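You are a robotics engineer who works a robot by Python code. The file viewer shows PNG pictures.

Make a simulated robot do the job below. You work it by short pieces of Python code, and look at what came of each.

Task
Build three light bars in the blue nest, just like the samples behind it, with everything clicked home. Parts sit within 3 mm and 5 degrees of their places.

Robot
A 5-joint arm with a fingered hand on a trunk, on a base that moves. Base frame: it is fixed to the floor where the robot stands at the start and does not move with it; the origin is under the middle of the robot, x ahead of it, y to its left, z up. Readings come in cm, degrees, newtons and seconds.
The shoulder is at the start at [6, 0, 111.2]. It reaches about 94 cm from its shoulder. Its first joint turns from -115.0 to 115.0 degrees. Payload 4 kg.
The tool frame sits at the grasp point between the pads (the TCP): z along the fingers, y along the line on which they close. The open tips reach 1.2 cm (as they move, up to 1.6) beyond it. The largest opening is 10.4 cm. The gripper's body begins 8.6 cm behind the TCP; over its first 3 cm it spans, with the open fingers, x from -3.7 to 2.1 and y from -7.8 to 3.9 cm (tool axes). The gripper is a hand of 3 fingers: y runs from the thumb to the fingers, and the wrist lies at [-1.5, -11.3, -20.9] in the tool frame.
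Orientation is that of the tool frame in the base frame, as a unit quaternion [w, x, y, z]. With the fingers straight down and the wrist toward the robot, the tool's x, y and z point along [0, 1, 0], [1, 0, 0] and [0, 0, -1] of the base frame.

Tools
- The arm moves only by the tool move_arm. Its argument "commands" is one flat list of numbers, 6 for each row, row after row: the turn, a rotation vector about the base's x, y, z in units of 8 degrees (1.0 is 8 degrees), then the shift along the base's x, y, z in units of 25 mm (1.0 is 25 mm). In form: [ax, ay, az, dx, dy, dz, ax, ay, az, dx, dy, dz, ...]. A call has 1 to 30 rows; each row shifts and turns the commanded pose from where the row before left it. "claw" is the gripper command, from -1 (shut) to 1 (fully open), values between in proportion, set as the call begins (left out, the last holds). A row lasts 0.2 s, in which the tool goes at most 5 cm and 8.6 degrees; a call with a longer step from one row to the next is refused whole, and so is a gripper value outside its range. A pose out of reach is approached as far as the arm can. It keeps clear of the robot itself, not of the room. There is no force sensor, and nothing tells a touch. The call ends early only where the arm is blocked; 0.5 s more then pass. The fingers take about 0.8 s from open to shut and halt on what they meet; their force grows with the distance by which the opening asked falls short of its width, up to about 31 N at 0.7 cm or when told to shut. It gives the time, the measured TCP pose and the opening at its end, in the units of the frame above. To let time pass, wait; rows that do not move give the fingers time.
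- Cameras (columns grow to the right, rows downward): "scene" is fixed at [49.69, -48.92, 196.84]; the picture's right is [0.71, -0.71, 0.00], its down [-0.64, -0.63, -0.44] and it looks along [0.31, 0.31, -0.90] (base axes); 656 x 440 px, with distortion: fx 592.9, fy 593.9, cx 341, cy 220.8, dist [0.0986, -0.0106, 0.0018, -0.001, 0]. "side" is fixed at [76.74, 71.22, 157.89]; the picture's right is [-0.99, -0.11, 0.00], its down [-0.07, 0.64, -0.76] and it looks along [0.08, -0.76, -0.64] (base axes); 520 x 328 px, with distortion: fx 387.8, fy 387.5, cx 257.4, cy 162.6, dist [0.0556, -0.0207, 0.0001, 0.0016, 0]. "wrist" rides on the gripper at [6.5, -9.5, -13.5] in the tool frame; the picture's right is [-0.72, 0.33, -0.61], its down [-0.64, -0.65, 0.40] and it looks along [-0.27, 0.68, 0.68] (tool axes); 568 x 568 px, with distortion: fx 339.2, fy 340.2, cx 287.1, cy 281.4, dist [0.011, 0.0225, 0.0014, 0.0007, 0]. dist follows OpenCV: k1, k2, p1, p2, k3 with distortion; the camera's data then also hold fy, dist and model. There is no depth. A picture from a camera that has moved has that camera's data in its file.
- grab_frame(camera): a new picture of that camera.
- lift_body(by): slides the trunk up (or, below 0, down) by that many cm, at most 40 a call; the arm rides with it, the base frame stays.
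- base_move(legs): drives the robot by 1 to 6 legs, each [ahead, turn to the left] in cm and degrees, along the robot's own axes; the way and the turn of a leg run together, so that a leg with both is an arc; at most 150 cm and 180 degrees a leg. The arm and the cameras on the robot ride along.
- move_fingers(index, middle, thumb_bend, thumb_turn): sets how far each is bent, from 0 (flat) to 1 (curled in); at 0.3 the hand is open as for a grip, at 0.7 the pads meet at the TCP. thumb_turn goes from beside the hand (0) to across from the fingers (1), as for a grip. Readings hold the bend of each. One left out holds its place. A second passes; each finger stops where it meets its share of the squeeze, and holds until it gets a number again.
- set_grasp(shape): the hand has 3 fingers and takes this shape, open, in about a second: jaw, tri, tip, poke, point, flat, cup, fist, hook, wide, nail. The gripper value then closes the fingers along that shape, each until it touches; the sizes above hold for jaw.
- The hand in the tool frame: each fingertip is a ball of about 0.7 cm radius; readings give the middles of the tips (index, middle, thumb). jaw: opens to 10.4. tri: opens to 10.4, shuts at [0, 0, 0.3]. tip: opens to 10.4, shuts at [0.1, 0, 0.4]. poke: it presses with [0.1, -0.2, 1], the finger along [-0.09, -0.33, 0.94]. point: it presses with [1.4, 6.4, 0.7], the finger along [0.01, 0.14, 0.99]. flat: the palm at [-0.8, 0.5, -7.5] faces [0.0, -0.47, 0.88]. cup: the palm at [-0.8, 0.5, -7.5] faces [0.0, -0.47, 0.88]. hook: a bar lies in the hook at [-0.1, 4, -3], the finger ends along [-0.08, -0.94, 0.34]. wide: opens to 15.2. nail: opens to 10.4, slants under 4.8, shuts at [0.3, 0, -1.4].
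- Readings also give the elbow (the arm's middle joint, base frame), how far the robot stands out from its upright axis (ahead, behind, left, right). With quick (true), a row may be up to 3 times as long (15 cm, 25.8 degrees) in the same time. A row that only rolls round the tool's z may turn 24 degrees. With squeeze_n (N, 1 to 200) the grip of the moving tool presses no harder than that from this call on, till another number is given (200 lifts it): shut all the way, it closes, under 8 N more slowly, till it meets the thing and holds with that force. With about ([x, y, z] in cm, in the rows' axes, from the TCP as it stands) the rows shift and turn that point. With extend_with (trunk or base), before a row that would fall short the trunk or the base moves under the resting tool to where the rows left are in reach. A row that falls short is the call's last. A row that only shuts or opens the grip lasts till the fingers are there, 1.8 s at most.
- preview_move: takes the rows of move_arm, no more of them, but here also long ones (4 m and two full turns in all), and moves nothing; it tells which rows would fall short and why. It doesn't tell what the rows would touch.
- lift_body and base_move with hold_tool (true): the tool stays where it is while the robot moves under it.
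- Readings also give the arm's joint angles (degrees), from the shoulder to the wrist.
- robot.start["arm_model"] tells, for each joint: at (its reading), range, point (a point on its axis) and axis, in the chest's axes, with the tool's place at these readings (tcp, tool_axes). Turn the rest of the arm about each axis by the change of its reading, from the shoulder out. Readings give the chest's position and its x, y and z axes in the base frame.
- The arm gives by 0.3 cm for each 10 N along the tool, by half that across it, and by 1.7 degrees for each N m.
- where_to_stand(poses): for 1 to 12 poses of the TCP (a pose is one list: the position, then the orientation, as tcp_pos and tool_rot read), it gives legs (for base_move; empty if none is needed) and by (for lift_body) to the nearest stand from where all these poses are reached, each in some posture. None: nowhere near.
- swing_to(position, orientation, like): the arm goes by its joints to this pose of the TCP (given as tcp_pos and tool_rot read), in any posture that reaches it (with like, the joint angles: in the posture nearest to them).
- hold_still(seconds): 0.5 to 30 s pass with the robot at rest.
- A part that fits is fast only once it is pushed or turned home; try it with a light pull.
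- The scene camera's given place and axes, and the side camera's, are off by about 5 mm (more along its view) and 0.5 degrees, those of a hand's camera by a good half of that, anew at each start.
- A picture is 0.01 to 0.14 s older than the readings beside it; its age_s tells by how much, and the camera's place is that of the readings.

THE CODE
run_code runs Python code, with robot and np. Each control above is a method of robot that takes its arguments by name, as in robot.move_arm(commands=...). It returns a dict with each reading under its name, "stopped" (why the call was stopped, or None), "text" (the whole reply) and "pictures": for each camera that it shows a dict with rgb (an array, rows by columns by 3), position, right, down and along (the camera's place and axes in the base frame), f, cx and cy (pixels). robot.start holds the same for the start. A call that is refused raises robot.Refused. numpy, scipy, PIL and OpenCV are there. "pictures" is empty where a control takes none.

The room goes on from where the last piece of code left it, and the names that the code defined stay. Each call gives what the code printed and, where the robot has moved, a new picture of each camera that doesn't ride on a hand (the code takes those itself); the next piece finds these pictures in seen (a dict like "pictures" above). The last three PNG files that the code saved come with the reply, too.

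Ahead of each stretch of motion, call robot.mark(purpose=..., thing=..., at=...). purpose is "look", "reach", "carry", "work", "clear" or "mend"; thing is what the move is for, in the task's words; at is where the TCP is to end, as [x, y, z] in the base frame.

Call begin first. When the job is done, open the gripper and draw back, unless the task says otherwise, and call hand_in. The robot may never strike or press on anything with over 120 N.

Request:
begin()

```text
The code runs in /workdir/runs/start0.
clock: 0.0
tcp_pos: [30.72, -57.32, 101.94]
tool_rot: [0.0, 0.982, 0.187, 0.003]
finger_gap: 10.36
shape: jaw
bend: [0.3, 0.3, 0.3, 0.97]
fingertips: [[0.53, 5.81, 0.31], [-1.04, 5.89, 0.36], [0.01, -5.94, 0.22]]
joint angles: [68.0, 28.2, 0.0, 95.3, 0.0, 19.5, 0.6]
elbow: [13.25, -17.75, 139.33]
trunk travel left (down, up): [-62.5, 36.5]
robot x, y, heading: [-0.17, 0.22, 0.1]
stands out: [34.4, 28.6, 32.6, 65.0]
chest position: [0.02, -0.11, 111.12]
chest axes: [[1.0, 0.0, 0.0], [0.0, 1.0, 0.0001], [0.0, -0.0001, 1.0]]
at 0 s; pictures: scene, side
```

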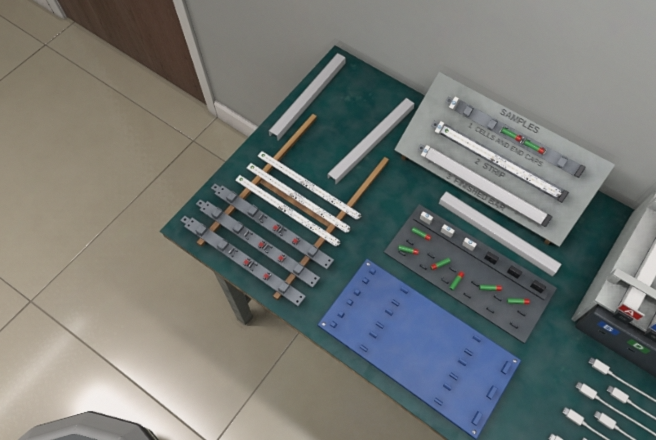

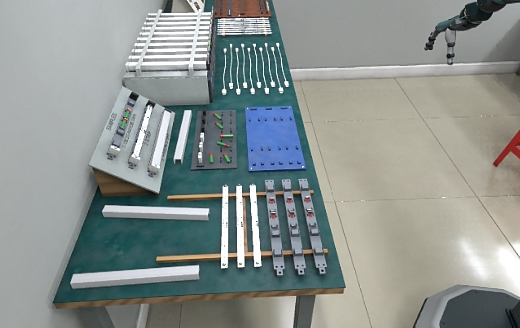

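```python
import cv2, json
from PIL import Image
s=robot.start
for k,v in s.items():
    if k not in('pictures',): print(k, ':', v)
for k,p in s['pictures'].items():
    print(k,{a:(b if a!='rgb' else b.shape) for a,b in p.items()})
def crop(p,box,sc,name):
    im=p['rgb'] if isinstance(p,dict) else p
    x0,y0,x1,y1=box
    c=cv2.resize(im[y0:y1,x0:x1],None,fx=sc,fy=sc,interpolation=cv2.INTER_CUBIC)
    Image.fromarray(c).save(name)
crop(s['pictures']['scene'],(380,60,630,270),5,'a.png')
crop(s['pictures']['scene'],(160,120,400,320),5,'b.png')
crop(s['pictures']['scene'],(310,190,570,440),5,'c.png')
```

```text
stopped : None
text : clock: 0.0
tcp_pos: [30.72, -57.32, 101.94]
tool_rot: [0.0, 0.982, 0.187, 0.003]
finger_gap: 10.36
shape: jaw
bend: [0.3, 0.3, 0.3, 0.97]
fingertips: [[0.53, 5.81, 0.31], [-1.04, 5.89, 0.36], [0.01, -5.94, 0.22]]
joint angles: [68.0, 28.2, 0.0, 95.3, 0.0, 19.5, 0.6]
elbow: [13.25, -17.75, 139.33]
trunk travel left (down, up): [-62.5, 36.5]
robot x, y, heading: [-0.17, 0.22, 0.1]
stands out: [34.4, 28.6, 32.6, 65.0]
chest position: [0.02, -0.11, 111.12]
chest axes: [[1.0, 0.0, 0.0], [0.0, 1.0, 0.0001], [0.0, -0.0001, 1.0]]
clock : 0.0
tcp_pos : [30.72, -57.32, 101.94]
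tool_rot : [0.0, 0.982, 0.187, 0.003]
finger_gap : 10.36
shape : jaw
bend : [0.3, 0.3, 0.3, 0.97]
fingertips : [[0.53, 5.81, 0.31], [-1.04, 5.89, 0.36], [0.01, -5.94, 0.22]]
joint angles : [68.0, 28.2, 0.0, 95.3, 0.0, 19.5, 0.6]
elbow : [13.25, -17.75, 139.33]
trunk travel left (down, up) : [-62.5, 36.5]
robot x, y, heading : [-0.17, 0.22, 0.1]
stands out : [34.4, 28.6, 32.6, 65.0]
chest position : [0.02, -0.11, 111.12]
chest axes : [[1.0, 0.0, 0.0], [0.0, 1.0, 0.0001], [0.0, -0.0001, 1.0]]
arm_model : {'at': [68.04, 28.24, 0.0, 95.29, 0.0, 19.47, 0.58], 'range': [[-112.0, 112.0], [-18.0, 155.0], [0.0, 0.0], [2.0, 147.0], [0.0, 0.0], [-115.0, 115.0], [-172.0, 172.0]], 'point': [[6.0, 0.01, -9.99], [6.0, 0.01, 0.01], [7.8, -4.46, 8.98], [13.24, -17.94, 28.14], [17.54, -28.63, 24.98], [25.06, -47.27, 11.67], [26.64, -51.18, 6.08]], 'axis': [[0.0, -0.0001, -1.0], [0.9275, 0.3739, 0.0], [0.0, 0.0, 0.0], [0.9275, 0.3739, 0.0], [0.0, 0.0, 0.0], [0.9275, 0.3739, 0.0], [0.225, -0.5582, -0.7986]], 'slides': [False, False, False, False, False, False, False], 'tcp': [30.74, -57.23, -9.25], 'tool_axes': [[0.9304, 0.3664, 0.0061], [0.3664, -0.9305, 0.0001], [0.0057, 0.0021, -1.0]]}
scene {'position': array([ 49.69, -48.92, 196.84]), 'right': array([ 0.7055, -0.7087,  0.    ]), 'down': array([-0.6357, -0.6329, -0.4419]), 'along': array([ 0.3132,  0.3118, -0.897 ]), 'f': 592.9, 'cx': 341.0, 'cy': 220.8, 'fy': 593.9, 'dist': array([ 0.0986, -0.0106,  0.0018, -0.001 ,  0.    ]), 'model': 'radial', 'age_s': 0.05, 'rgb': (440, 656, 3)}
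wrist {'position': array([ 33.28, -46.16, 115.46]), 'right': array([-0.5535, -0.5705,  0.6068]), 'down': array([-0.8329,  0.374 , -0.408 ]), 'along': array([ 0.0058, -0.7312, -0.6821]), 'f': 339.2, 'cx': 287.1, 'cy': 281.4, 'fy': 340.2, 'dist': array([0.011 , 0.0225, 0.0014, 0.0007, 0.    ]), 'model': 'radial', 'age_s': 0.049, 'rgb': (568, 568, 3)}
side {'position': array([ 76.74,  71.22, 157.89]), 'right': array([-0.9938, -0.1108,  0.    ]), 'down': array([-0.0714,  0.6403, -0.7648]), 'along': array([ 0.0847, -0.7601, -0.6442]), 'f': 387.8, 'cx': 257.4, 'cy': 162.6, 'fy': 387.5, 'dist': array([ 0.0556, -0.0207,  0.0001,  0.0016,  0.    ]), 'model': 'radial', 'age_s': 0.038, 'rgb': (328, 520, 3)}
at 0 s; pictures: a.png, b.png, c.png
```

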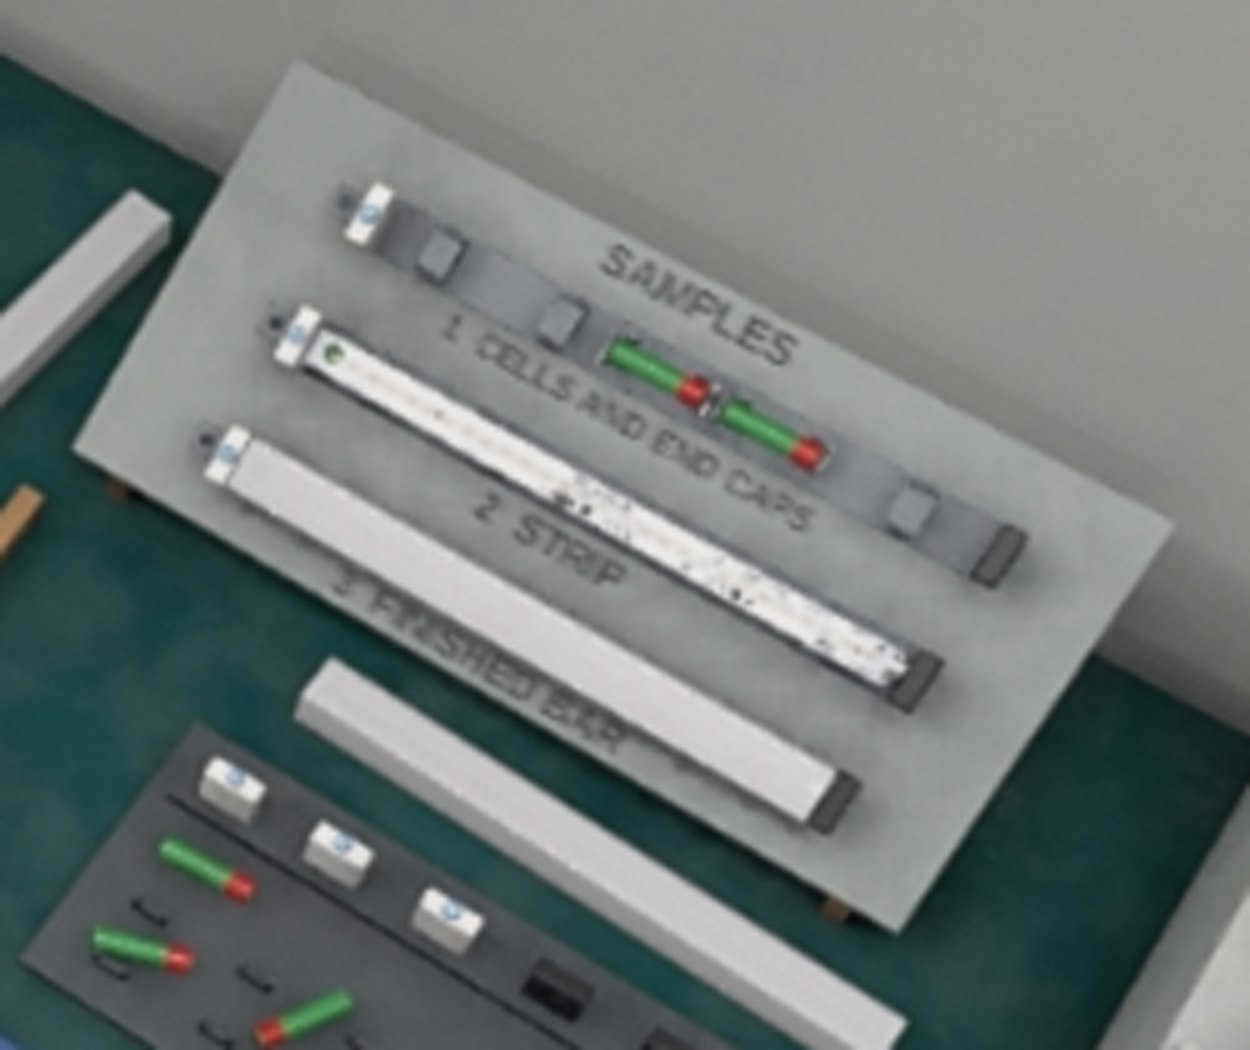

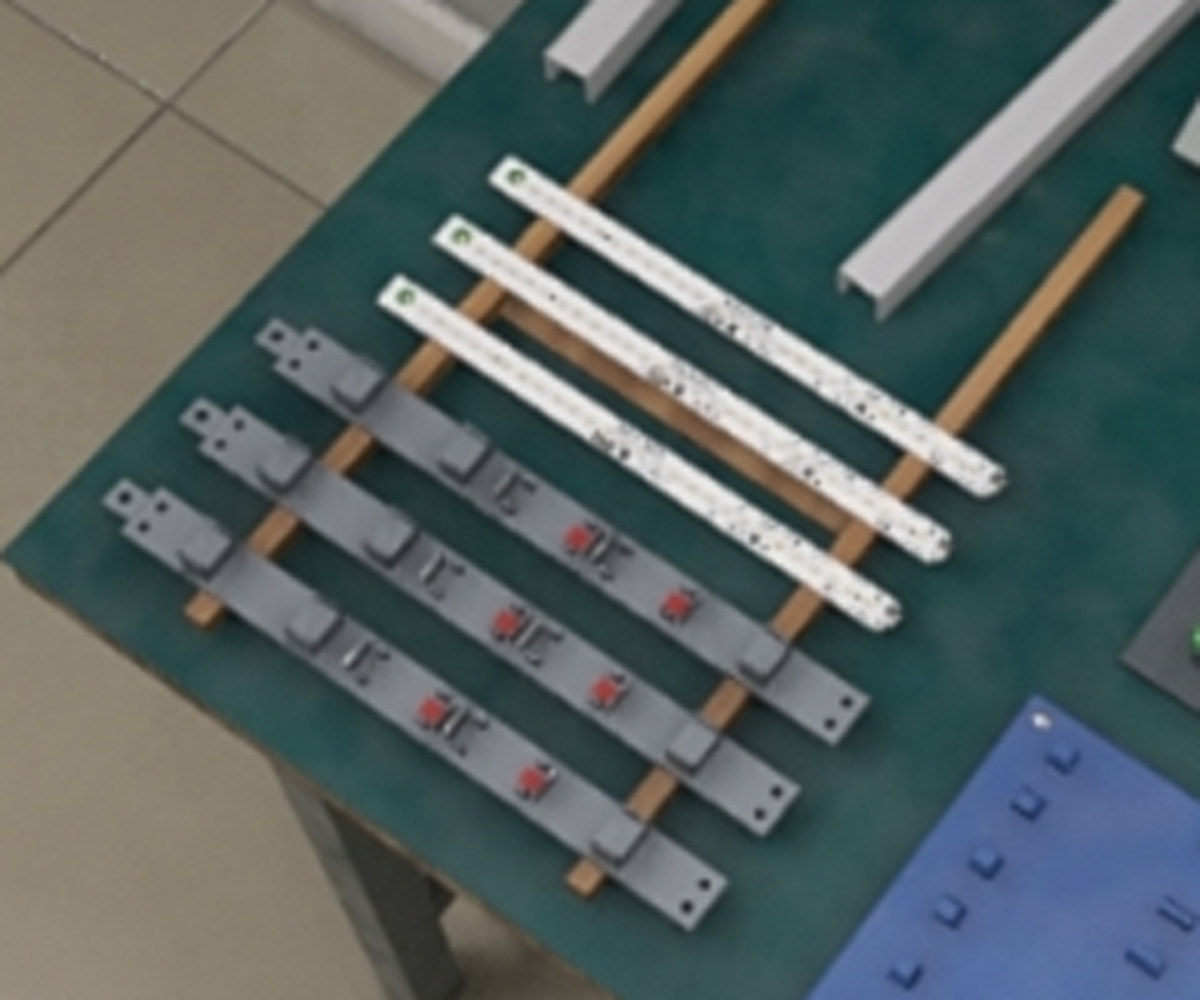

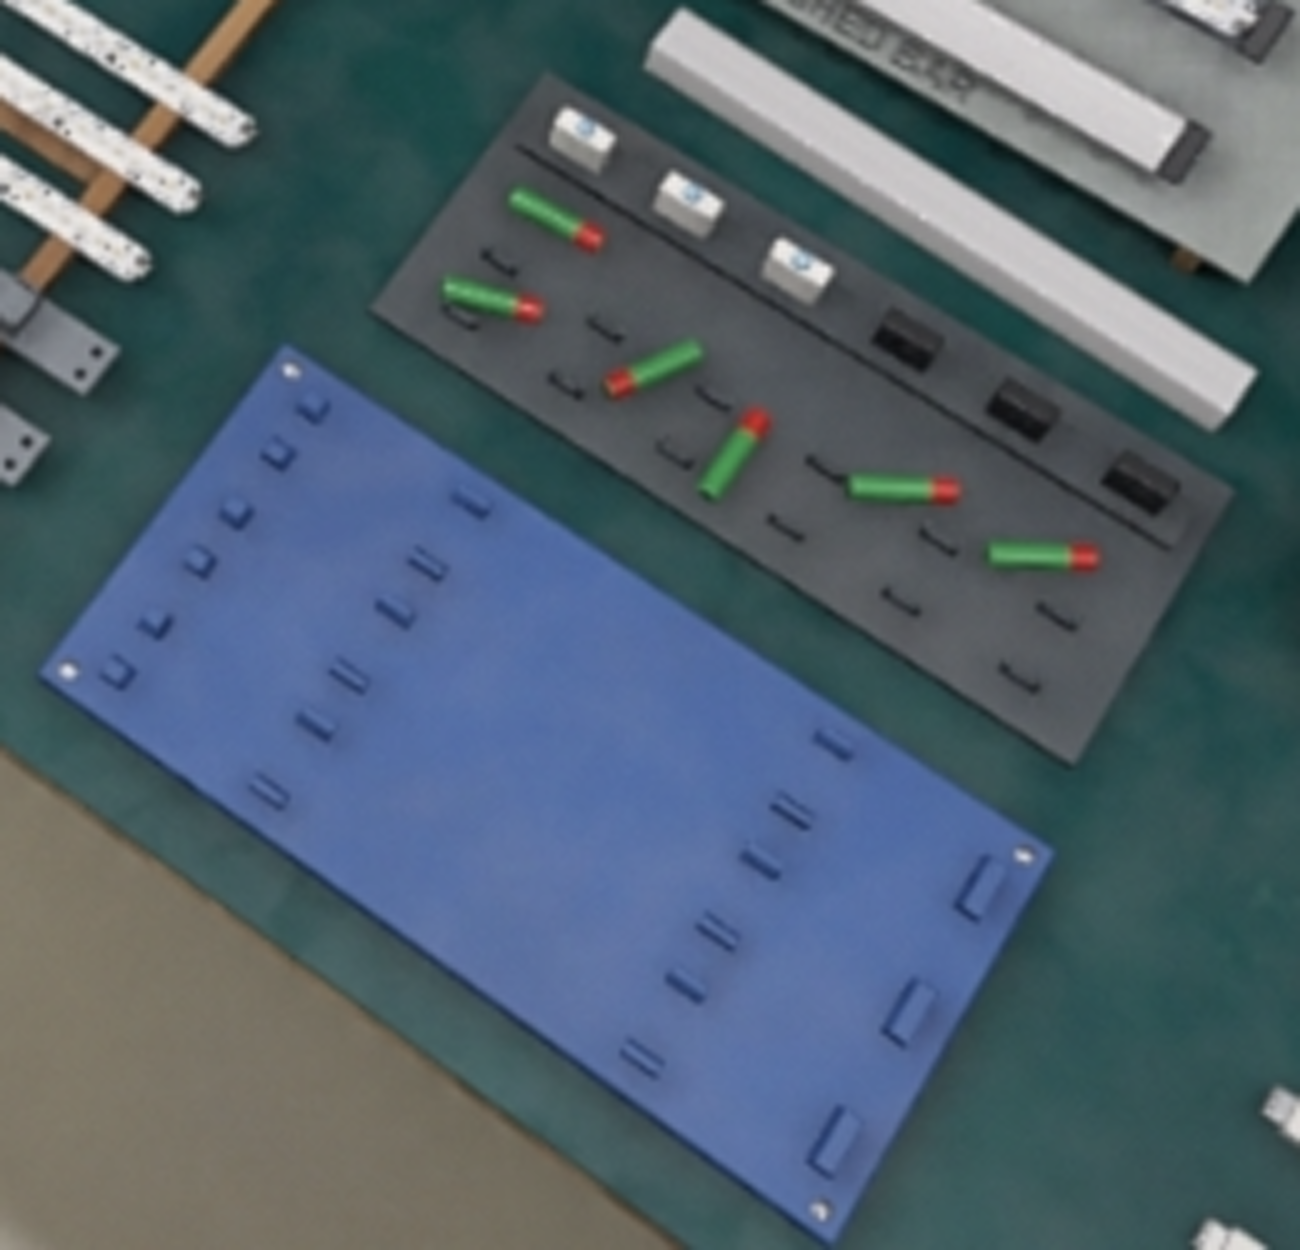

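```python
crop(s['pictures']['side'],(80,80,320,210),6,'a.png')
crop(s['pictures']['side'],(50,165,350,310),5,'b.png')
Image.fromarray(s['pictures']['wrist']['rgb']).save('c.png')
print([a for a in dir(robot) if not a.startswith('_')])
```

```text
['Refused', 'start']
at 0 s; pictures: a.png, b.png, c.png
```

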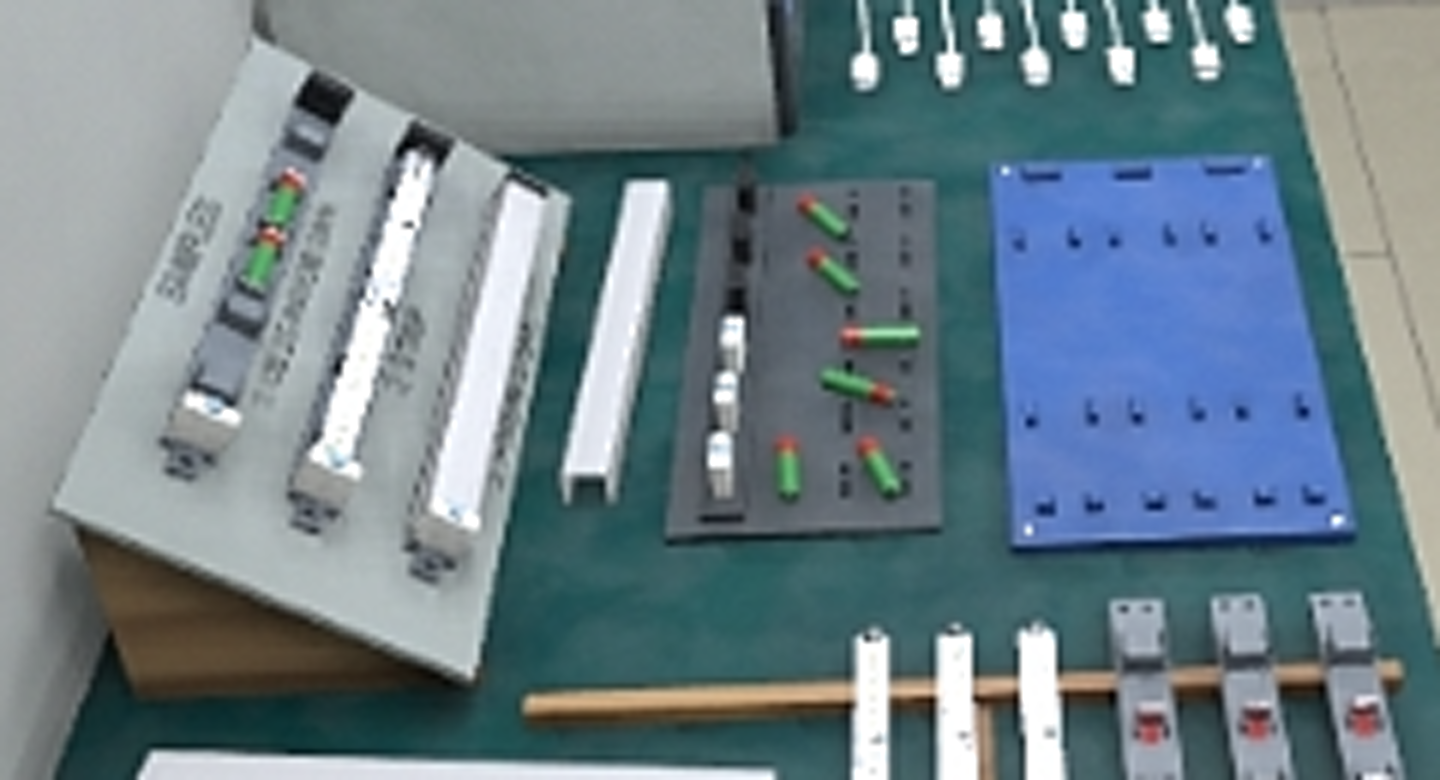

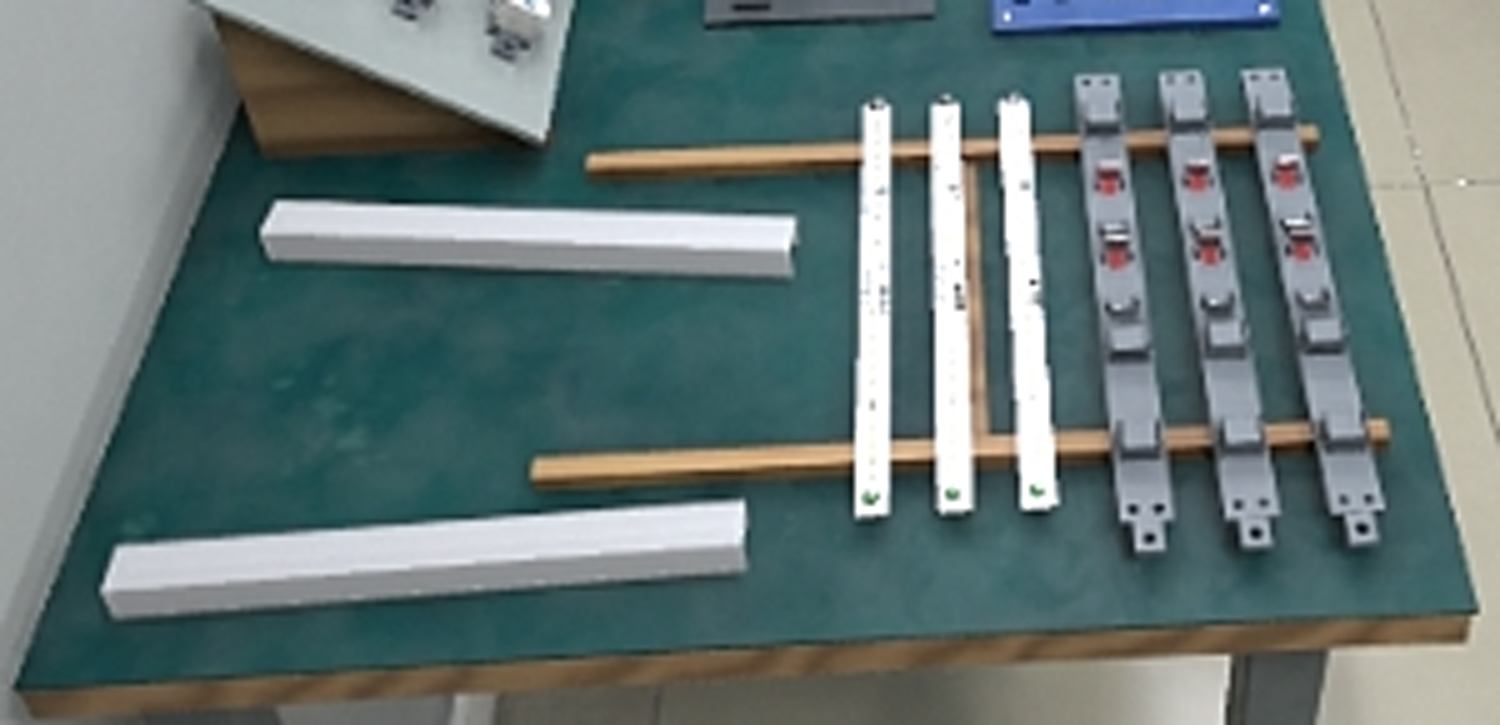

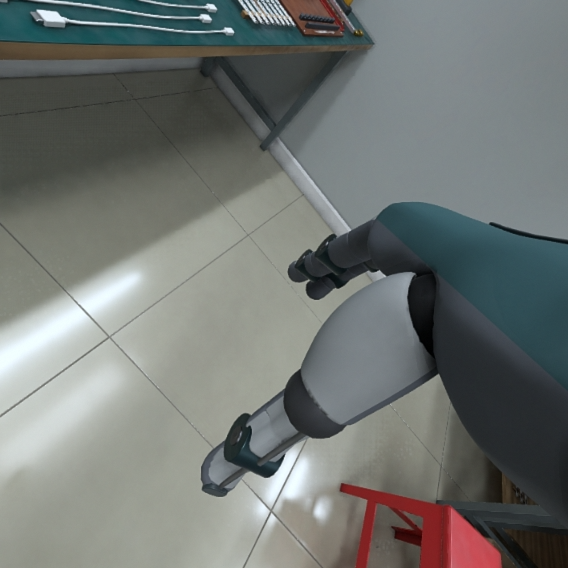

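```python
from scipy.spatial.transform import Rotation as Rot
from scipy.optimize import least_squares
np.set_printoptions(precision=2,suppress=True,linewidth=160)
def camR(p):
    R=np.array([p['right'],p['down'],p['along']],float)
    u,_,vt=np.linalg.svd(R); return u@vt
def Kof(p): return np.array([[p['f'],0,p['cx']],[0,p['fy'],p['cy']],[0,0,1.]])
def proj(p,X):
    X=np.atleast_2d(np.array(X,float)); Xc=(X-np.array(p['position']))@camR(p).T
    x=Xc[:,0]/Xc[:,2]; y=Xc[:,1]/Xc[:,2]; k1,k2,p1,p2,k3=p['dist']; r2=x*x+y*y
    d=1+k1*r2+k2*r2*r2+k3*r2**3
    xd=x*d+2*p1*x*y+p2*(r2+2*x*x); yd=y*d+p1*(r2+2*y*y)+2*p2*x*y
    return np.stack([p['f']*xd+p['cx'],p['fy']*yd+p['cy']],1)
def ray(p,uv):
    uv=np.atleast_2d(np.array(uv,float))
    n=cv2.undistortPointsIter(uv.reshape(-1,1,2),Kof(p),np.array(p['dist'],float),None,None,(cv2.TERM_CRITERIA_COUNT|cv2.TERM_CRITERIA_EPS,50,1e-9)).reshape(-1,2)
    d=np.c_[n,np.ones(len(n))]@camR(p)
    return d/np.linalg.norm(d,axis=1,keepdims=True)
def onz(p,uv,z):
    d=ray(p,uv); o=np.array(p['position']); t=(z-o[2])/d[:,2]
    return o+d*t[:,None]
def tri(obs):
    A=np.zeros((3,3)); b=np.zeros(3)
    for p,uv in obs:
        d=ray(p,uv)[0]; M=np.eye(3)-np.outer(d,d); A+=M; b+=M@np.array(p['position'])
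    X=np.linalg.solve(A,b)
    return X,[ (proj(p,X)[0]-np.array(uv)) for p,uv in obs]
def cp(box,sc,uv): # crop pixel to image pixel
    return np.array([box[0]+(uv[0]+.5)/sc-.5, box[1]+(uv[1]+.5)/sc-.5])
SC=s['pictures']['scene']; SD=s['pictures']['side']
c=lambda u,v:cp((310,190),5,(u,v)); b=lambda u,v:cp((160,120),5,(u,v)); a=lambda u,v:cp((380,60),5,(u,v))
sa=lambda u,v:cp((80,80),6,(u,v)); sb=lambda u,v:cp((50,165),5,(u,v))
pairs={'nest FL':(c(291,371),sa(1029,529)),'nest NL':(c(68,670),sa(1338,520)),'nest FR':(c(1024,855),sa(1005,171)),'nest NR':(c(820,1211),sa(1260,163)),
'table NL':(b(3,555),sb(1477,608)),'table FL':((335,46),sb(17,688)),
'b1 tab':(b(124,497),sb(1361,528)),'b2 tab':(b(202,415),sb(1256,533)),'b3 tab':(b(276,336),sb(1150,538)),
's1 dot':(b(405,296),sb(1037,491)),'s2 dot':(b(461,236),sb(952,494)),'s3 dot':(b(516,177),sb(871,498)),
'cell1 red':(c(590,237),sa(788,447)),'cell2 red':(c(529,309),sa(867,447)),'cell3 red':(c(620,382),sa(882,395)),'cell4':(c(757,422),sa(852,336)),'cell5':(c(946,490),sa(817,258)),'cell6':(c(1084,557),sa(807,206)),
'w1':(c(587,127),sa(720,447)),'w2':(c(693,194),sa(726,387)),'w3':(c(801,262),sa(733,328)),
'tray NL':(c(370,308),sa(942,527)),'tray FL':(c(547,72),sa(667,537)),'tray NR':(c(1073,762),sa(935,181)),'tray FR':(c(1235,491),sa(706,186))}
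for k,(u,v) in pairs.items():
    X,r=tri([(SC,u),(SD,v)]); print(k,X,r)
f2=robot.grab_frame(camera='scene'); print(f2.keys()); print(np.abs(f2['pictures']['scene']['rgb'].astype(float)-SC['rgb']).mean())
```

```text
nest FL [ 88.28 -19.2   78.76] [array([ 1.94, -1.69]), array([1.65, 0.63])]
nest NL [ 72.38 -21.82  78.71] [array([ 2.13, -1.6 ]), array([1.66, 0.49])]
nest FR [ 94.05 -53.67  78.52] [array([ 2.24, -2.08]), array([1.46, 0.63])]
nest NR [ 78.04 -56.31  78.61] [array([ 2.46, -2.13]), array([1.5 , 0.52])]
table NL [61.9  18.76 77.96] [array([ 1.72, -0.86]), array([1.77, 0.5 ])]
table FL [126.71  29.55  77.5 ] [array([ 1.07, -1.5 ]), array([2.06, 0.77])]
b1 tab [67.21 16.33 79.69] [array([ 2.06, -1.16]), array([2.12, 0.62])]
b2 tab [72.13 17.15 79.66] [array([ 1.77, -1.08]), array([1.87, 0.59])]
b3 tab [77.04 17.98 79.64] [array([ 1.69, -1.12]), array([1.86, 0.62])]
s1 dot [82.61 15.71 79.23] [array([ 1.58, -1.16]), array([1.76, 0.61])]
s2 dot [86.59 16.34 79.21] [array([ 1.7 , -1.34]), array([1.96, 0.71])]
s3 dot [90.47 16.96 79.19] [array([ 1.45, -1.21]), array([1.72, 0.64])]
cell1 red [101.98 -24.13  79.02] [array([ 1.81, -1.8 ]), array([1.58, 0.7 ])]
cell2 red [ 97.64 -24.53  79.04] [array([ 2.19, -2.1 ]), array([1.87, 0.8 ])]
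cell3 red [ 97.8  -29.48  78.84] [array([ 1.82, -1.74]), array([1.48, 0.64])]
cell4 [100.48 -34.74  78.85] [array([ 1.73, -1.68]), array([1.36, 0.61])]
cell5 [103.85 -42.2   78.85] [array([ 2.21, -2.19]), array([1.64, 0.78])]
cell6 [105.61 -47.95  78.69] [array([ 2.25, -2.22]), array([1.58, 0.77])]
w1 [104.83 -21.02  81.27] [array([ 1.62, -1.67]), array([1.48, 0.68])]
w2 [105.71 -26.34  81.09] [array([ 1.7 , -1.75]), array([1.48, 0.7 ])]
w3 [106.5  -31.67  81.11] [array([ 1.79, -1.84]), array([1.47, 0.71])]
tray NL [ 92.95 -19.46  78.24] [array([ 1.7 , -1.55]), array([1.48, 0.59])]
tray FL [107.08 -17.16  78.17] [array([ 1.46, -1.52]), array([1.39, 0.64])]
tray NR [ 98.5  -52.8   78.04] [array([ 1.87, -1.76]), array([1.23, 0.56])]
tray FR [112.68 -50.57  77.97] [array([ 2.11, -2.13]), array([1.48, 0.77])]
dict_keys(['stopped', 'text', 'taken', 'pictures'])
0.7999769031781226
at 0 s; pictures: none, as the robot has not moved
```

```python
crop(SC,(0,240,330,440),4,'a.png')
crop(SD,(280,230,520,328),5,'b.png')
crop(SD,(100,0,520,130),3,'c.png')
for rows in ([0,0,1,0,0,0],[0,0,.25,0,0,0],[0,0,.1,0,0,0],[0,0,0,1,0,0],[0,0,0,0,0,1],[0,0,3,0,0,0]):
    r=robot.preview_move(commands=rows); print(rows, r['text'])
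print(r.keys())
r=robot.where_to_stand(poses=[[70,2,80,0,0.6468,0.7627,0]]); print(r)
```

```text
[0, 0, 1, 0, 0, 0] would fall short: row 1 (row 1: the arm can't take that pose from this posture; short by 0.1 cm and 7.0 degrees; no clear posture reaches the last pose from here; it does with the base -10.0 cm ahead and 0.0 to the left; with extend_with the robot looks for a place from which the rows are in reach)
fingertips at the last pose, as now bent (base frame): [[34.1, -62.0, 101.6], [32.7, -62.9, 101.5], [27.8, -52.1, 101.7]]
[0, 0, 0.25, 0, 0, 0] every row is in reach
fingertips at the last pose, as now bent (base frame): [[33.6, -62.3, 101.6], [32.1, -63.1, 101.5], [28.4, -51.8, 101.7]]
[0, 0, 0.1, 0, 0, 0] every row is in reach
fingertips at the last pose, as now bent (base frame): [[33.5, -62.4, 101.6], [32.0, -63.1, 101.5], [28.5, -51.8, 101.7]]
[0, 0, 0, 1, 0, 0] every row is in reach
fingertips at the last pose, as now bent (base frame): [[35.9, -62.4, 101.6], [34.4, -63.1, 101.5], [31.1, -51.7, 101.7]]
[0, 0, 0, 0, 0, 1] every row is in reach
fingertips at the last pose, as now bent (base frame): [[33.4, -62.4, 104.1], [31.9, -63.1, 104.0], [28.6, -51.7, 104.2]]
[0, 0, 3, 0, 0, 0] would fall short: row 1 (row 1: the arm can't take that pose from this posture; short by 0.1 cm and 23.0 degrees; no clear posture reaches the last pose from here; with extend_with the robot looks for a place from which the rows are in reach)
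fingertips at the last pose, as now bent (base frame): [[35.3, -60.9, 101.6], [34.2, -62.2, 101.5], [26.5, -53.1, 101.7]]
dict_keys(['stopped', 'text', 'would fall short', 'fingertips at the last pose, as now bent (base frame)', 'pictures'])
{'stopped': None, 'text': 'legs: [[0.0, -26.6], [16.77, 0.0], [0.0, 26.6]]\nby: 0.0', 'legs': [[0.0, -26.6], [16.77, 0.0], [0.0, 26.6]], 'by': 0.0, 'pictures': {}}
at 0 s; pictures: scene, side, a.png, b.png, c.png
```

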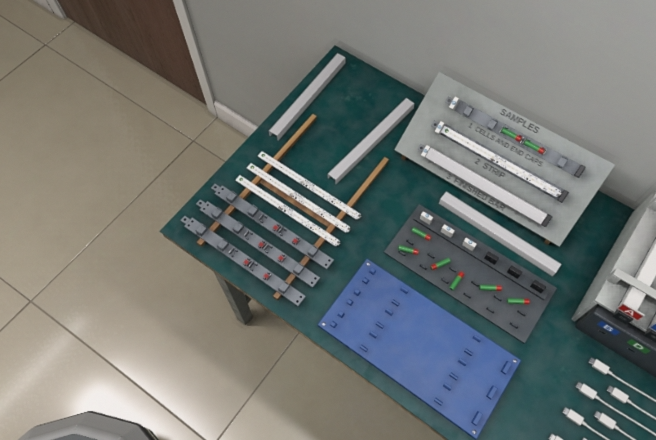

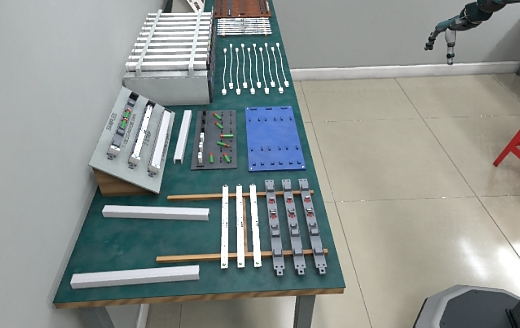

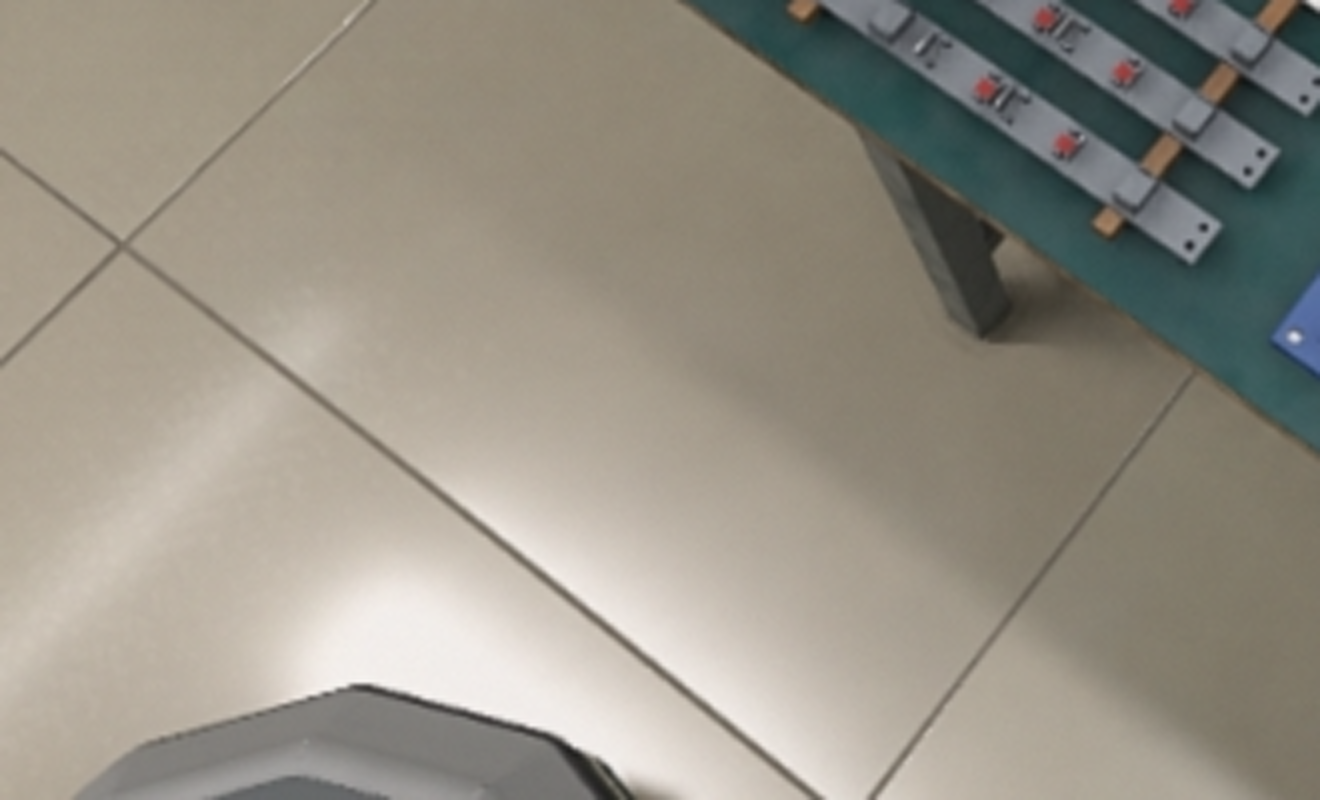

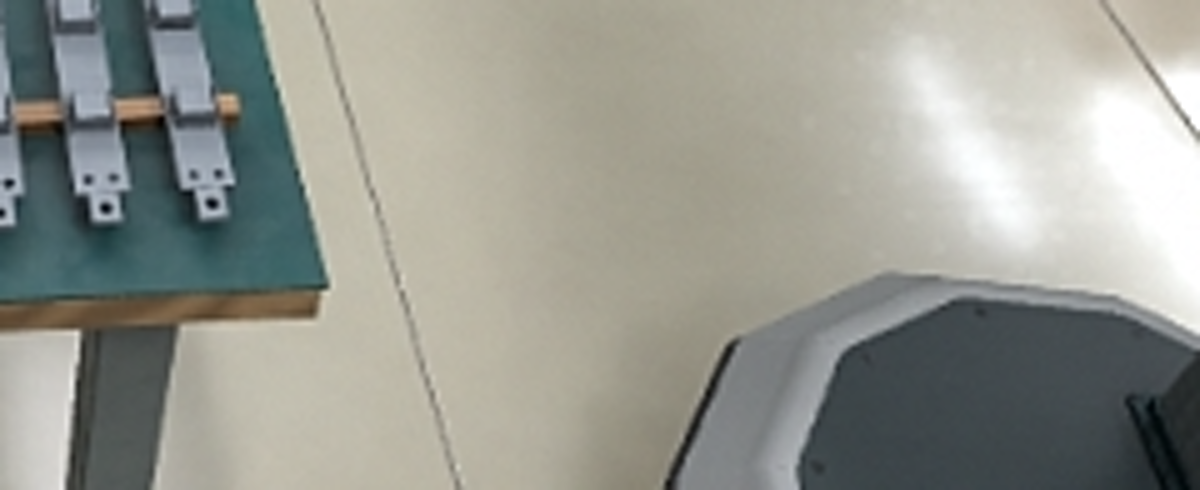

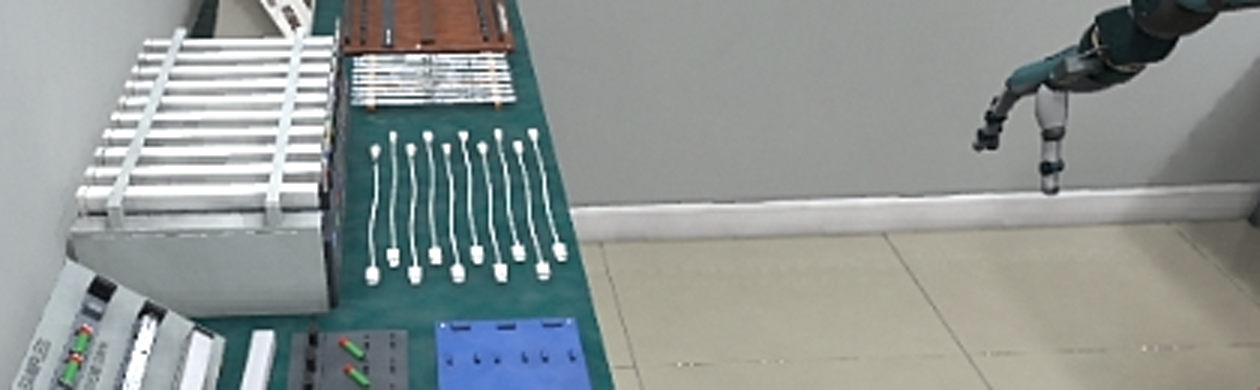

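```python
TH=np.radians(9.4)
Rt=Rot.from_euler('z',TH).as_matrix()   # table axes -> base
def T(X): return np.array(X,float)@Rt      # base->table
def B(X): return np.array(X,float)@Rt.T    # table->base
WR=s['pictures']['wrist']
print('leg foot',T(onz(SC,cp((0,240),4,(985,338)),0)),T(onz(SC,cp((0,240),4,(1012,310)),0)),T(onz(SC,cp((0,240),4,(950,315)),0)))
print('base corner',tri([(SC,cp((0,240),4,(555,738))),(SD,cp((280,230),5,(735,342)))]))
for z in (15,20,25,30): print(z,onz(SC,[cp((0,240),4,p) for p in [(555,738),(360,686),(145,745)]],z).ravel(),onz(SD,[cp((280,230),5,p) for p in [(735,342),(888,273),(1118,297),(1128,400)]],z).ravel())
print('stool foot',T(onz(WR,(343,487),0)),T(onz(SD,(496,164),0)))
print('right leg',T(onz(WR,(265,148),0)),T(onz(WR,(205,74),0)))
print('right wall',T(onz(SD,[(300,80),(510,74)],0)))
print('table corner R',T(onz(WR,(374,42),78)))
print('back wall',T(onz(SC,[(215,118),(250,140),(130,67),(60,20)],0)))
print('box top',tri([(SC,(642,195)),(SD,(122,80))]))
print('box bottom', T(onz(SD,[(209,104)],78)), T(onz(SC,[(572,320)],78)))
print('sample board',[T(tri([(SC,u),(SD,v)])[0]) for u,v in [(a(299,62),sa(55,505)),(a(73,447),sa(472,678)),(a(1173,523),sa(255,40)),(a(897,932),sa(571,199))]])
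for k,(u,v) in pairs.items():
    X,r=tri([(SC,u),(SD,v)]); print(k,T(X))
```

```text
leg foot [[69.59  3.54  0.  ]] [[72.78  3.23  0.  ]] [[69.42  7.24  0.  ]]
base corner (array([31.06, -0.74, 46.62]), [array([ 3.28, -1.63]), array([2.73, 0.59])])
15 [26.25  9.71 15.   18.81 22.6  15.    6.41 29.98 15.  ] [ 19.09 -21.32  15.     5.38 -29.29  15.   -12.16 -29.32  15.    -9.59 -20.06  15.  ]
20 [26.89  8.09 20.   19.66 20.63 20.    7.6  27.81 20.  ] [ 21.11 -18.08  20.     7.87 -25.77  20.    -9.05 -25.8   20.    -6.57 -16.86  20.  ]
25 [27.53  6.48 25.   20.51 18.66 25.    8.79 25.64 25.  ] [ 23.13 -14.84  25.    10.37 -22.25  25.    -5.94 -22.28  25.    -3.55 -13.67  25.  ]
30 [28.18  4.87 30.   21.36 16.7  30.    9.98 23.47 30.  ] [ 25.14 -11.61  30.    12.87 -18.74  30.    -2.83 -18.77  30.    -0.53 -10.48  30.  ]
stool foot [[ -68.61 -120.38    0.  ]] [[ -69.49 -120.32    0.  ]]
right leg [[  71.75 -233.78    0.  ]] [[ 124.92 -232.79    0.  ]]
right wall [[  35.87 -235.46    0.  ]
 [-140.63 -233.8     0.  ]]
table corner R [[  64.3  -233.94   78.  ]]
back wall [[128.1   67.76   0.  ]
 [128.1   49.79   0.  ]
 [127.16 112.66  -0.  ]
 [128.3  153.62   0.  ]]
box top (array([138.02, -50.42,  88.14]), [array([ 7.37, -8.87]), array([5.62, 3.49])])
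box bottom [[ 99.24 -73.33  78.  ]] [[ 97.74 -73.68  78.  ]]
sample board [array([127.  , -22.61,  91.39]), array([110.78, -22.34,  80.17]), array([127.11, -64.24,  91.09]), array([110.72, -64.3 ,  79.84])]
nest FL [ 83.96 -33.36  78.76]
nest NL [ 67.85 -33.35  78.71]
nest FR [ 84.03 -68.31  78.52]
nest NR [ 67.79 -68.3   78.61]
table NL [64.13  8.4  77.96]
table FL [129.83   8.46  77.5 ]
b1 tab [68.98  5.13 79.69]
b2 tab [73.97  5.13 79.66]
b3 tab [78.94  5.15 79.64]
s1 dot [84.06  2.01 79.23]
s2 dot [88.09  1.98 79.21]
s3 dot [92.03  1.96 79.19]
cell1 red [ 96.67 -40.46  79.02]
cell2 red [ 92.32 -40.15  79.04]
cell3 red [ 91.68 -45.06  78.84]
cell4 [ 93.46 -50.69  78.85]
cell5 [ 95.56 -58.6   78.85]
cell6 [ 96.36 -64.56  78.69]
w1 [ 99.99 -37.86  81.27]
w2 [ 99.99 -43.25  81.09]
w3 [ 99.9  -48.63  81.11]
tray NL [ 88.52 -34.38  78.24]
tray FL [102.84 -34.41  78.17]
tray NR [ 88.56 -68.17  78.04]
tray FR [102.91 -68.29  77.97]
at 0 s; pictures: none, as the robot has not moved
```

```python
import pickle
AM=s['arm_model']
def q2R(q): return Rot.from_quat([q[1],q[2],q[3],q[0]]).as_matrix()
def R2q(R):
    q=Rot.from_matrix(R).as_quat(); return [q[3],q[0],q[1],q[2]]
R0=np.array(AM['tool_axes']).T; u_,_,v_=np.linalg.svd(R0); R0=u_@v_
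A_T=R0.T@np.array(AM['axis'][6]); A_T/=np.linalg.norm(A_T)
W_T=R0.T@(np.array(AM['point'][5])-np.array(AM['tcp']))
print(A_T.round(4),W_T.round(3))
def fk(q):
    Rm=np.eye(3); t=np.zeros(3)
    for i in (0,1,3,5,6):
        ax=np.array(AM['axis'][i]); ax=ax/np.linalg.norm(ax); p=np.array(AM['point'][i])
        Ri=Rot.from_rotvec(ax*np.radians(q[i]-AM['at'][i])).as_matrix()
        t=t+Rm@(p-Ri@p); Rm=Rm@Ri
    return Rm@np.array(AM['tcp'])+t, Rm@R0
ST={'r':s}
def st(): return ST['r']
def chest(r=None):
    r=r or st(); C=np.array(r['chest axes']).T; u_,_,v_=np.linalg.svd(C)
    return np.array(r['chest position']),u_@v_
def shoulder(r=None):   # table frame
    c_,C=chest(r); return T(c_+C@np.array([6.0,0.01,0]))
def basepose(r=None):
    c_,C=chest(r); p=T(c_); return np.array([p[0],p[1],np.degrees(np.arctan2(C[1,0],C[0,0])-TH)])
def tool(r=None):  # table frame
    r=r or st(); return T(r['tcp_pos']), Rt.T@q2R(r['tool_rot'])
RD=np.array([[0,1,0],[1,0,0],[0,0,-1.]])
def ori(yaw,t=0,p=0):
    # yaw of tool y; p: pitch (y downward); t: tilt about the level closing line
    return Rot.from_euler('z',yaw,degrees=True).as_matrix()@Rot.from_euler('x',t,degrees=True).as_matrix()@Rot.from_euler('y',p,degrees=True).as_matrix()@RD
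def ypt(R):
    e=Rot.from_matrix(R@RD.T).as_euler('ZXY',degrees=True); return e
def viol(P,R,sh):
    w=P+R@W_T-sh; a_=R@A_T
    return (w[0]*a_[1]-w[1]*a_[0])/np.hypot(w[0],w[1])
from scipy.optimize import brentq
def solve_t(P,yaw,p=0,sh=None):
    sh=shoulder() if sh is None else sh
    return brentq(lambda t:viol(np.array(P,float),ori(yaw,t,p),sh),-75,75)
def solve_yaw(P,t=0,p=0,sh=None):
    sh=shoulder() if sh is None else sh
    rho=np.degrees(np.arctan2(P[1]-sh[1],P[0]-sh[0]))
    return brentq(lambda y:viol(np.array(P,float),ori(y,t,p),sh),rho-70,rho+70)
def ik(P,R,bp=None,zc=None,q0=None):
    bp=basepose() if bp is None else bp; zc=st()['chest position'][2] if zc is None else zc
    C=Rot.from_euler('z',bp[2],degrees=True).as_matrix(); Pc=C.T@(np.array(P)-np.array([bp[0],bp[1],zc])); Rc=C.T@R
    w=Pc+Rc@W_T-np.array([6,0,0])
    q0=np.array([-np.degrees(np.arctan2(w[1],w[0])),28,95,19,0.])
    def f(x):
        p_,R_=fk([x[0],x[1],0,x[2],0,x[3],x[4]]); return np.r_[p_-Pc,10*Rot.from_matrix(R_@Rc.T).as_rotvec()]
    o=least_squares(f,q0); return o.x,np.linalg.norm(o.fun)
def stand_v(P,R,u_sh):
    w=np.array(P)+R@W_T; a_=R@A_T
    return w[1]-(w[0]-u_sh)*a_[1]/a_[0]
P,R=tool(); print(P,ypt(R),viol(P,R,shoulder()),basepose(),ik(P,R))
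for P in ([69,-10,80],[82,-10,80],[106,-10,80]):
    R=ori(0); v=stand_v(P,R,32); print(v,ik(P,R,[32,v-6,90]))
for t in (-17,-22,-26,17,22,26):
    R=ori(0,t); a_=R@A_T; print(t,np.degrees(np.arctan2(a_[1],a_[0])),R[:,2],R@np.array([6.5,-9.5,-13.5]))
print('base ends',T(onz(SC,[b(705,884),b(687,907),b(124,497),b(161,507),b(143,527)],79.66)))
```

```text
[-0.   0.6  0.8] [ -1.51 -11.35 -20.93]
[ 20.95 -61.57 101.94] [-77.84   0.34  -0.06] 0.0010072746618181017 [ 0.   -0.11 -9.4 ] (array([68.06, 28.11, 95.39, 19.44,  0.5 ]), np.float64(0.008036706689853382))
-11.50680005503595 (array([ 90.  ,  35.78, 145.76, -38.53,  -0.  ]), np.float64(2.1387603740078825e-05))
-11.506061028459962 (array([ 90.  ,  41.65, 122.44, -21.08,  -0.  ]), np.float64(3.1815903170803275e-05))
-11.504696671704297 (array([90.  , 67.83, 61.43, 13.75, -0.  ]), np.float64(4.1844368525642085e-05))
-17 -21.21248723670279 [ 0.   -0.29 -0.96] [-9.5  10.16 11.01]
-22 -26.440035660409098 [ 0.   -0.37 -0.93] [-9.5  11.08 10.08]
-26 -30.195549237703176 [ 0.   -0.44 -0.9 ] [-9.5  11.76  9.28]
17 21.207072944781512 [ 0.    0.29 -0.96] [-9.5   2.27 14.81]
22 26.43519295054772 [ 0.    0.37 -0.93] [-9.5   0.97 14.95]
26 30.191175106758397 [ 0.    0.44 -0.9 ] [-9.5  -0.08 14.98]
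base ends [[ 69.03 -26.17  79.66]
 [ 67.82 -26.17  79.66]
 [ 68.52   5.32  79.66]
 [ 69.08   3.69  79.66]
 [ 67.9    3.67  79.66]]
at 0 s; pictures: none, as the robot has not moved
```

```python
LOG=[]; PICS={}
CMD={}
def sync():
    CMD['P'],CMD['R']=tool()
sync()
def brief(r=None):
    r=r or st(); P,R=tool(r)
    return f"t={r['clock']:.1f} P={P.round(2)} ypt={ypt(R).round(1)} err={(P-CMD['P']).round(2)} gap={r.get('finger_gap')} base={basepose(r).round(2)} zc={r['chest position'][2]} stop={r['stopped']}"
def take(r):
    ST['r']=r; LOG.append({k:v for k,v in r.items() if k!='pictures'}); return r
def rows_for(poses):
    P,R=CMD['P'],CMD['R']; rows=[]
    for P2,R2 in poses:
        rows+=list(B(Rot.from_matrix(R2@R.T).as_rotvec(degrees=True))/8)+list(B(P2-P)/2.5); P,R=P2,R2
    return [float(x) for x in rows]
def send(poses,**kw):
    for i in range(0,len(poses),30):
        ch=poses[i:i+30]
        r=take(robot.move_arm(commands=rows_for(ch),**kw)); kw={}
        CMD['P'],CMD['R']=ch[-1]
        if r['stopped'] or 'short' in r['text']:
            print('!!',r['text']); sync(); break
    print(brief()); return r
def path(wps,step=3.2,astep=6.0,rad=2.0):
    # wps: list of (P,t,p); yaw is solved so that every row is reachable; corners rounded; eased ends
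    e=ypt(CMD['R']); K=[np.r_[CMD['P'],e[1],e[2]]]+[np.r_[np.array(w[0],float),w[1],w[2] if len(w)>2 else 0] for w in wps]
    pts=[K[0]]
    for i in range(1,len(K)-1):
        a_,b_,c_=K[i-1],K[i],K[i+1]; l1=np.linalg.norm((b_-a_)[:3]); l2=np.linalg.norm((c_-b_)[:3])
        p0=b_+(a_-b_)*min(.5,rad/max(l1,1e-6)); p1=b_+(c_-b_)*min(.5,rad/max(l2,1e-6))
        pts+=[(1-x)**2*p0+2*x*(1-x)*b_+x*x*p1 for x in np.linspace(0,1,9)]
    pts.append(K[-1]); D=[]
    for a_,b_ in zip(pts[:-1],pts[1:]): D+=[a_+(b_-a_)*x for x in np.linspace(0,1,12)[:-1]]
    D.append(pts[-1]); D=np.array(D)
    Y=np.array([solve_yaw(d[:3],d[3],d[4]) for d in D])
    Y=Y+((e[0]-Y[0]+180)%360-180)*np.linspace(1,0,len(D))
    Rs=Rot.from_matrix([ori(y,d[3],d[4]) for y,d in zip(Y,D)])
    ds=np.maximum(np.linalg.norm(np.diff(D[:,:3],axis=0),axis=1)/step,np.degrees((Rs[1:]*Rs[:-1].inv()).magnitude())/astep)+1e-9
    S=np.r_[0,np.cumsum(ds)]; L=S[-1]; n=int(np.ceil(L))+(1 if L>1 else 0)
    w=np.ones(n)
    if n>2: w[0]=.55; w[-1]=.45
    ss=np.cumsum(w)/w.sum()*L; out=[]
    for x in ss:
        d=np.array([np.interp(x,S,D[:,j]) for j in range(5)]); out.append((d[:3],ori(np.interp(x,S,Y),d[3],d[4])))
    return out
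def line(P,R=None,step=1.0,astep=4):
    P=np.array(P,float); R=CMD['R'] if R is None else R
    rv=Rot.from_matrix(R@CMD['R'].T).as_rotvec()
    n=max(1,int(np.ceil(max(np.linalg.norm(P-CMD['P'])/step,np.degrees(np.linalg.norm(rv))/astep)-1e-6)))
    return [(CMD['P']+(P-CMD['P'])*k/n,Rot.from_rotvec(rv*k/n).as_matrix()@CMD['R']) for k in range(1,n+1)]
def drive(legs,**kw):
    r=take(robot.base_move(legs=[[float(a_),float(b_)] for a_,b_ in legs],**kw)); sync(); print(brief())
    if r['stopped']: print(r['text'])
    return r
def mark(purpose,thing,P): robot.mark(purpose=purpose,thing=thing,at=[round(float(x),1) for x in B(P)])
def snap(name,save=True,cam='wrist'):
    p=robot.grab_frame(camera=cam)['pictures'][cam]; p['state']={k:v for k,v in st().items() if k!='pictures'}; p['cam']=cam
    PICS[name]=p; pickle.dump(p,open(f'pic_{name}.pkl','wb'))
    if save: Image.fromarray(cv2.resize(p['rgb'],None,fx=2,fy=2,interpolation=cv2.INTER_CUBIC)).save('w.png')
    return p
mark('reach','light bar base',[68.5,-11.2,84])
sh=shoulder(); rho=np.radians(-9.4-90)
Pt=np.array([sh[0]+39.5*np.cos(rho)-1.5*np.sin(rho),sh[1]+39.5*np.sin(rho)+1.5*np.cos(rho),92])
ps=path([(Pt,0,0)]); print(len(ps),robot.preview_move(commands=rows_for(ps))['text'])
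r=send(ps); print(r['text'])
bp=basepose(); d=np.array([29,-18.7])-bp[:2]; h=np.degrees(np.arctan2(d[1],d[0]))
r=drive([[0,h-bp[2]],[np.linalg.norm(d),0],[0,57-h]]); print(r['text'])
p=snap('turn1')
```

```text
11 every row is in reach
fingertips at the last pose, as now bent (base frame): [[8.1, -45.3, 91.7], [6.4, -45.4, 91.6], [7.5, -33.6, 91.8]]
t=2.7 P=[  1.03 -40.36  91.87] ypt=[-99.3   0.2   0.1] err=[ 0.08 -0.06 -0.13] gap=10.36 base=[ 0.   -0.11 -9.4 ] zc=111.12 stop=None
clock: 2.7
tcp_pos: [7.61, -39.65, 91.87]
tool_rot: [-0.001, 1.0, 0.001, 0.002]
finger_gap: 10.36
shape: jaw
bend: [0.3, 0.3, 0.3, 0.97]
fingertips: [[0.53, 5.81, 0.31], [-1.04, 5.89, 0.36], [0.01, -5.94, 0.22]]
joint angles: [89.8, 11.5, 0.0, 144.4, 0.0, -12.8, 0.2]
elbow: [5.84, -10.58, 143.83]
joints allow a turn about the tool's z of: [0.0, 0.0]
trunk travel left (down, up): [-62.5, 36.5]
robot x, y, heading: [-0.17, 0.22, 0.1]
stands out: [28.6, 28.6, 32.6, 47.3]
chest position: [0.02, -0.11, 111.12]
chest axes: [[1.0, 0.0, 0.0], [0.0, 1.0, 0.0001], [0.0, -0.0001, 1.0]]
t=10.1 P=[ 66.65 -33.78  91.9 ] ypt=[-32.6  -0.    0.2] err=[0. 0. 0.] gap=10.36 base=[ 29.28 -18.76  57.29] zc=111.3 stop=None
clock: 10.1
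tcp_pos: [71.27, -22.44, 91.9]
tool_rot: [-0.001, 0.835, 0.551, -0.001]
finger_gap: 10.36
shape: jaw
bend: [0.3, 0.3, 0.3, 0.97]
fingertips: [[0.53, 5.81, 0.31], [-1.04, 5.89, 0.36], [0.01, -5.94, 0.22]]
joint angles: [89.9, 11.4, 0.0, 144.5, 0.0, -12.7, 0.0]
elbow: [44.19, -12.54, 143.41]
trunk travel left (down, up): [-62.5, 36.5]
robot x, y, heading: [32.0, -13.4, 66.7]
stands out: [28.6, 28.6, 32.6, 47.2]
chest position: [31.95, -13.73, 111.3]
chest axes: [[0.3957, 0.9184, 0.0], [-0.9184, 0.3957, 0.0], [0.0, 0.0, 1.0]]
at 10 s; pictures: scene, side, w.png
```

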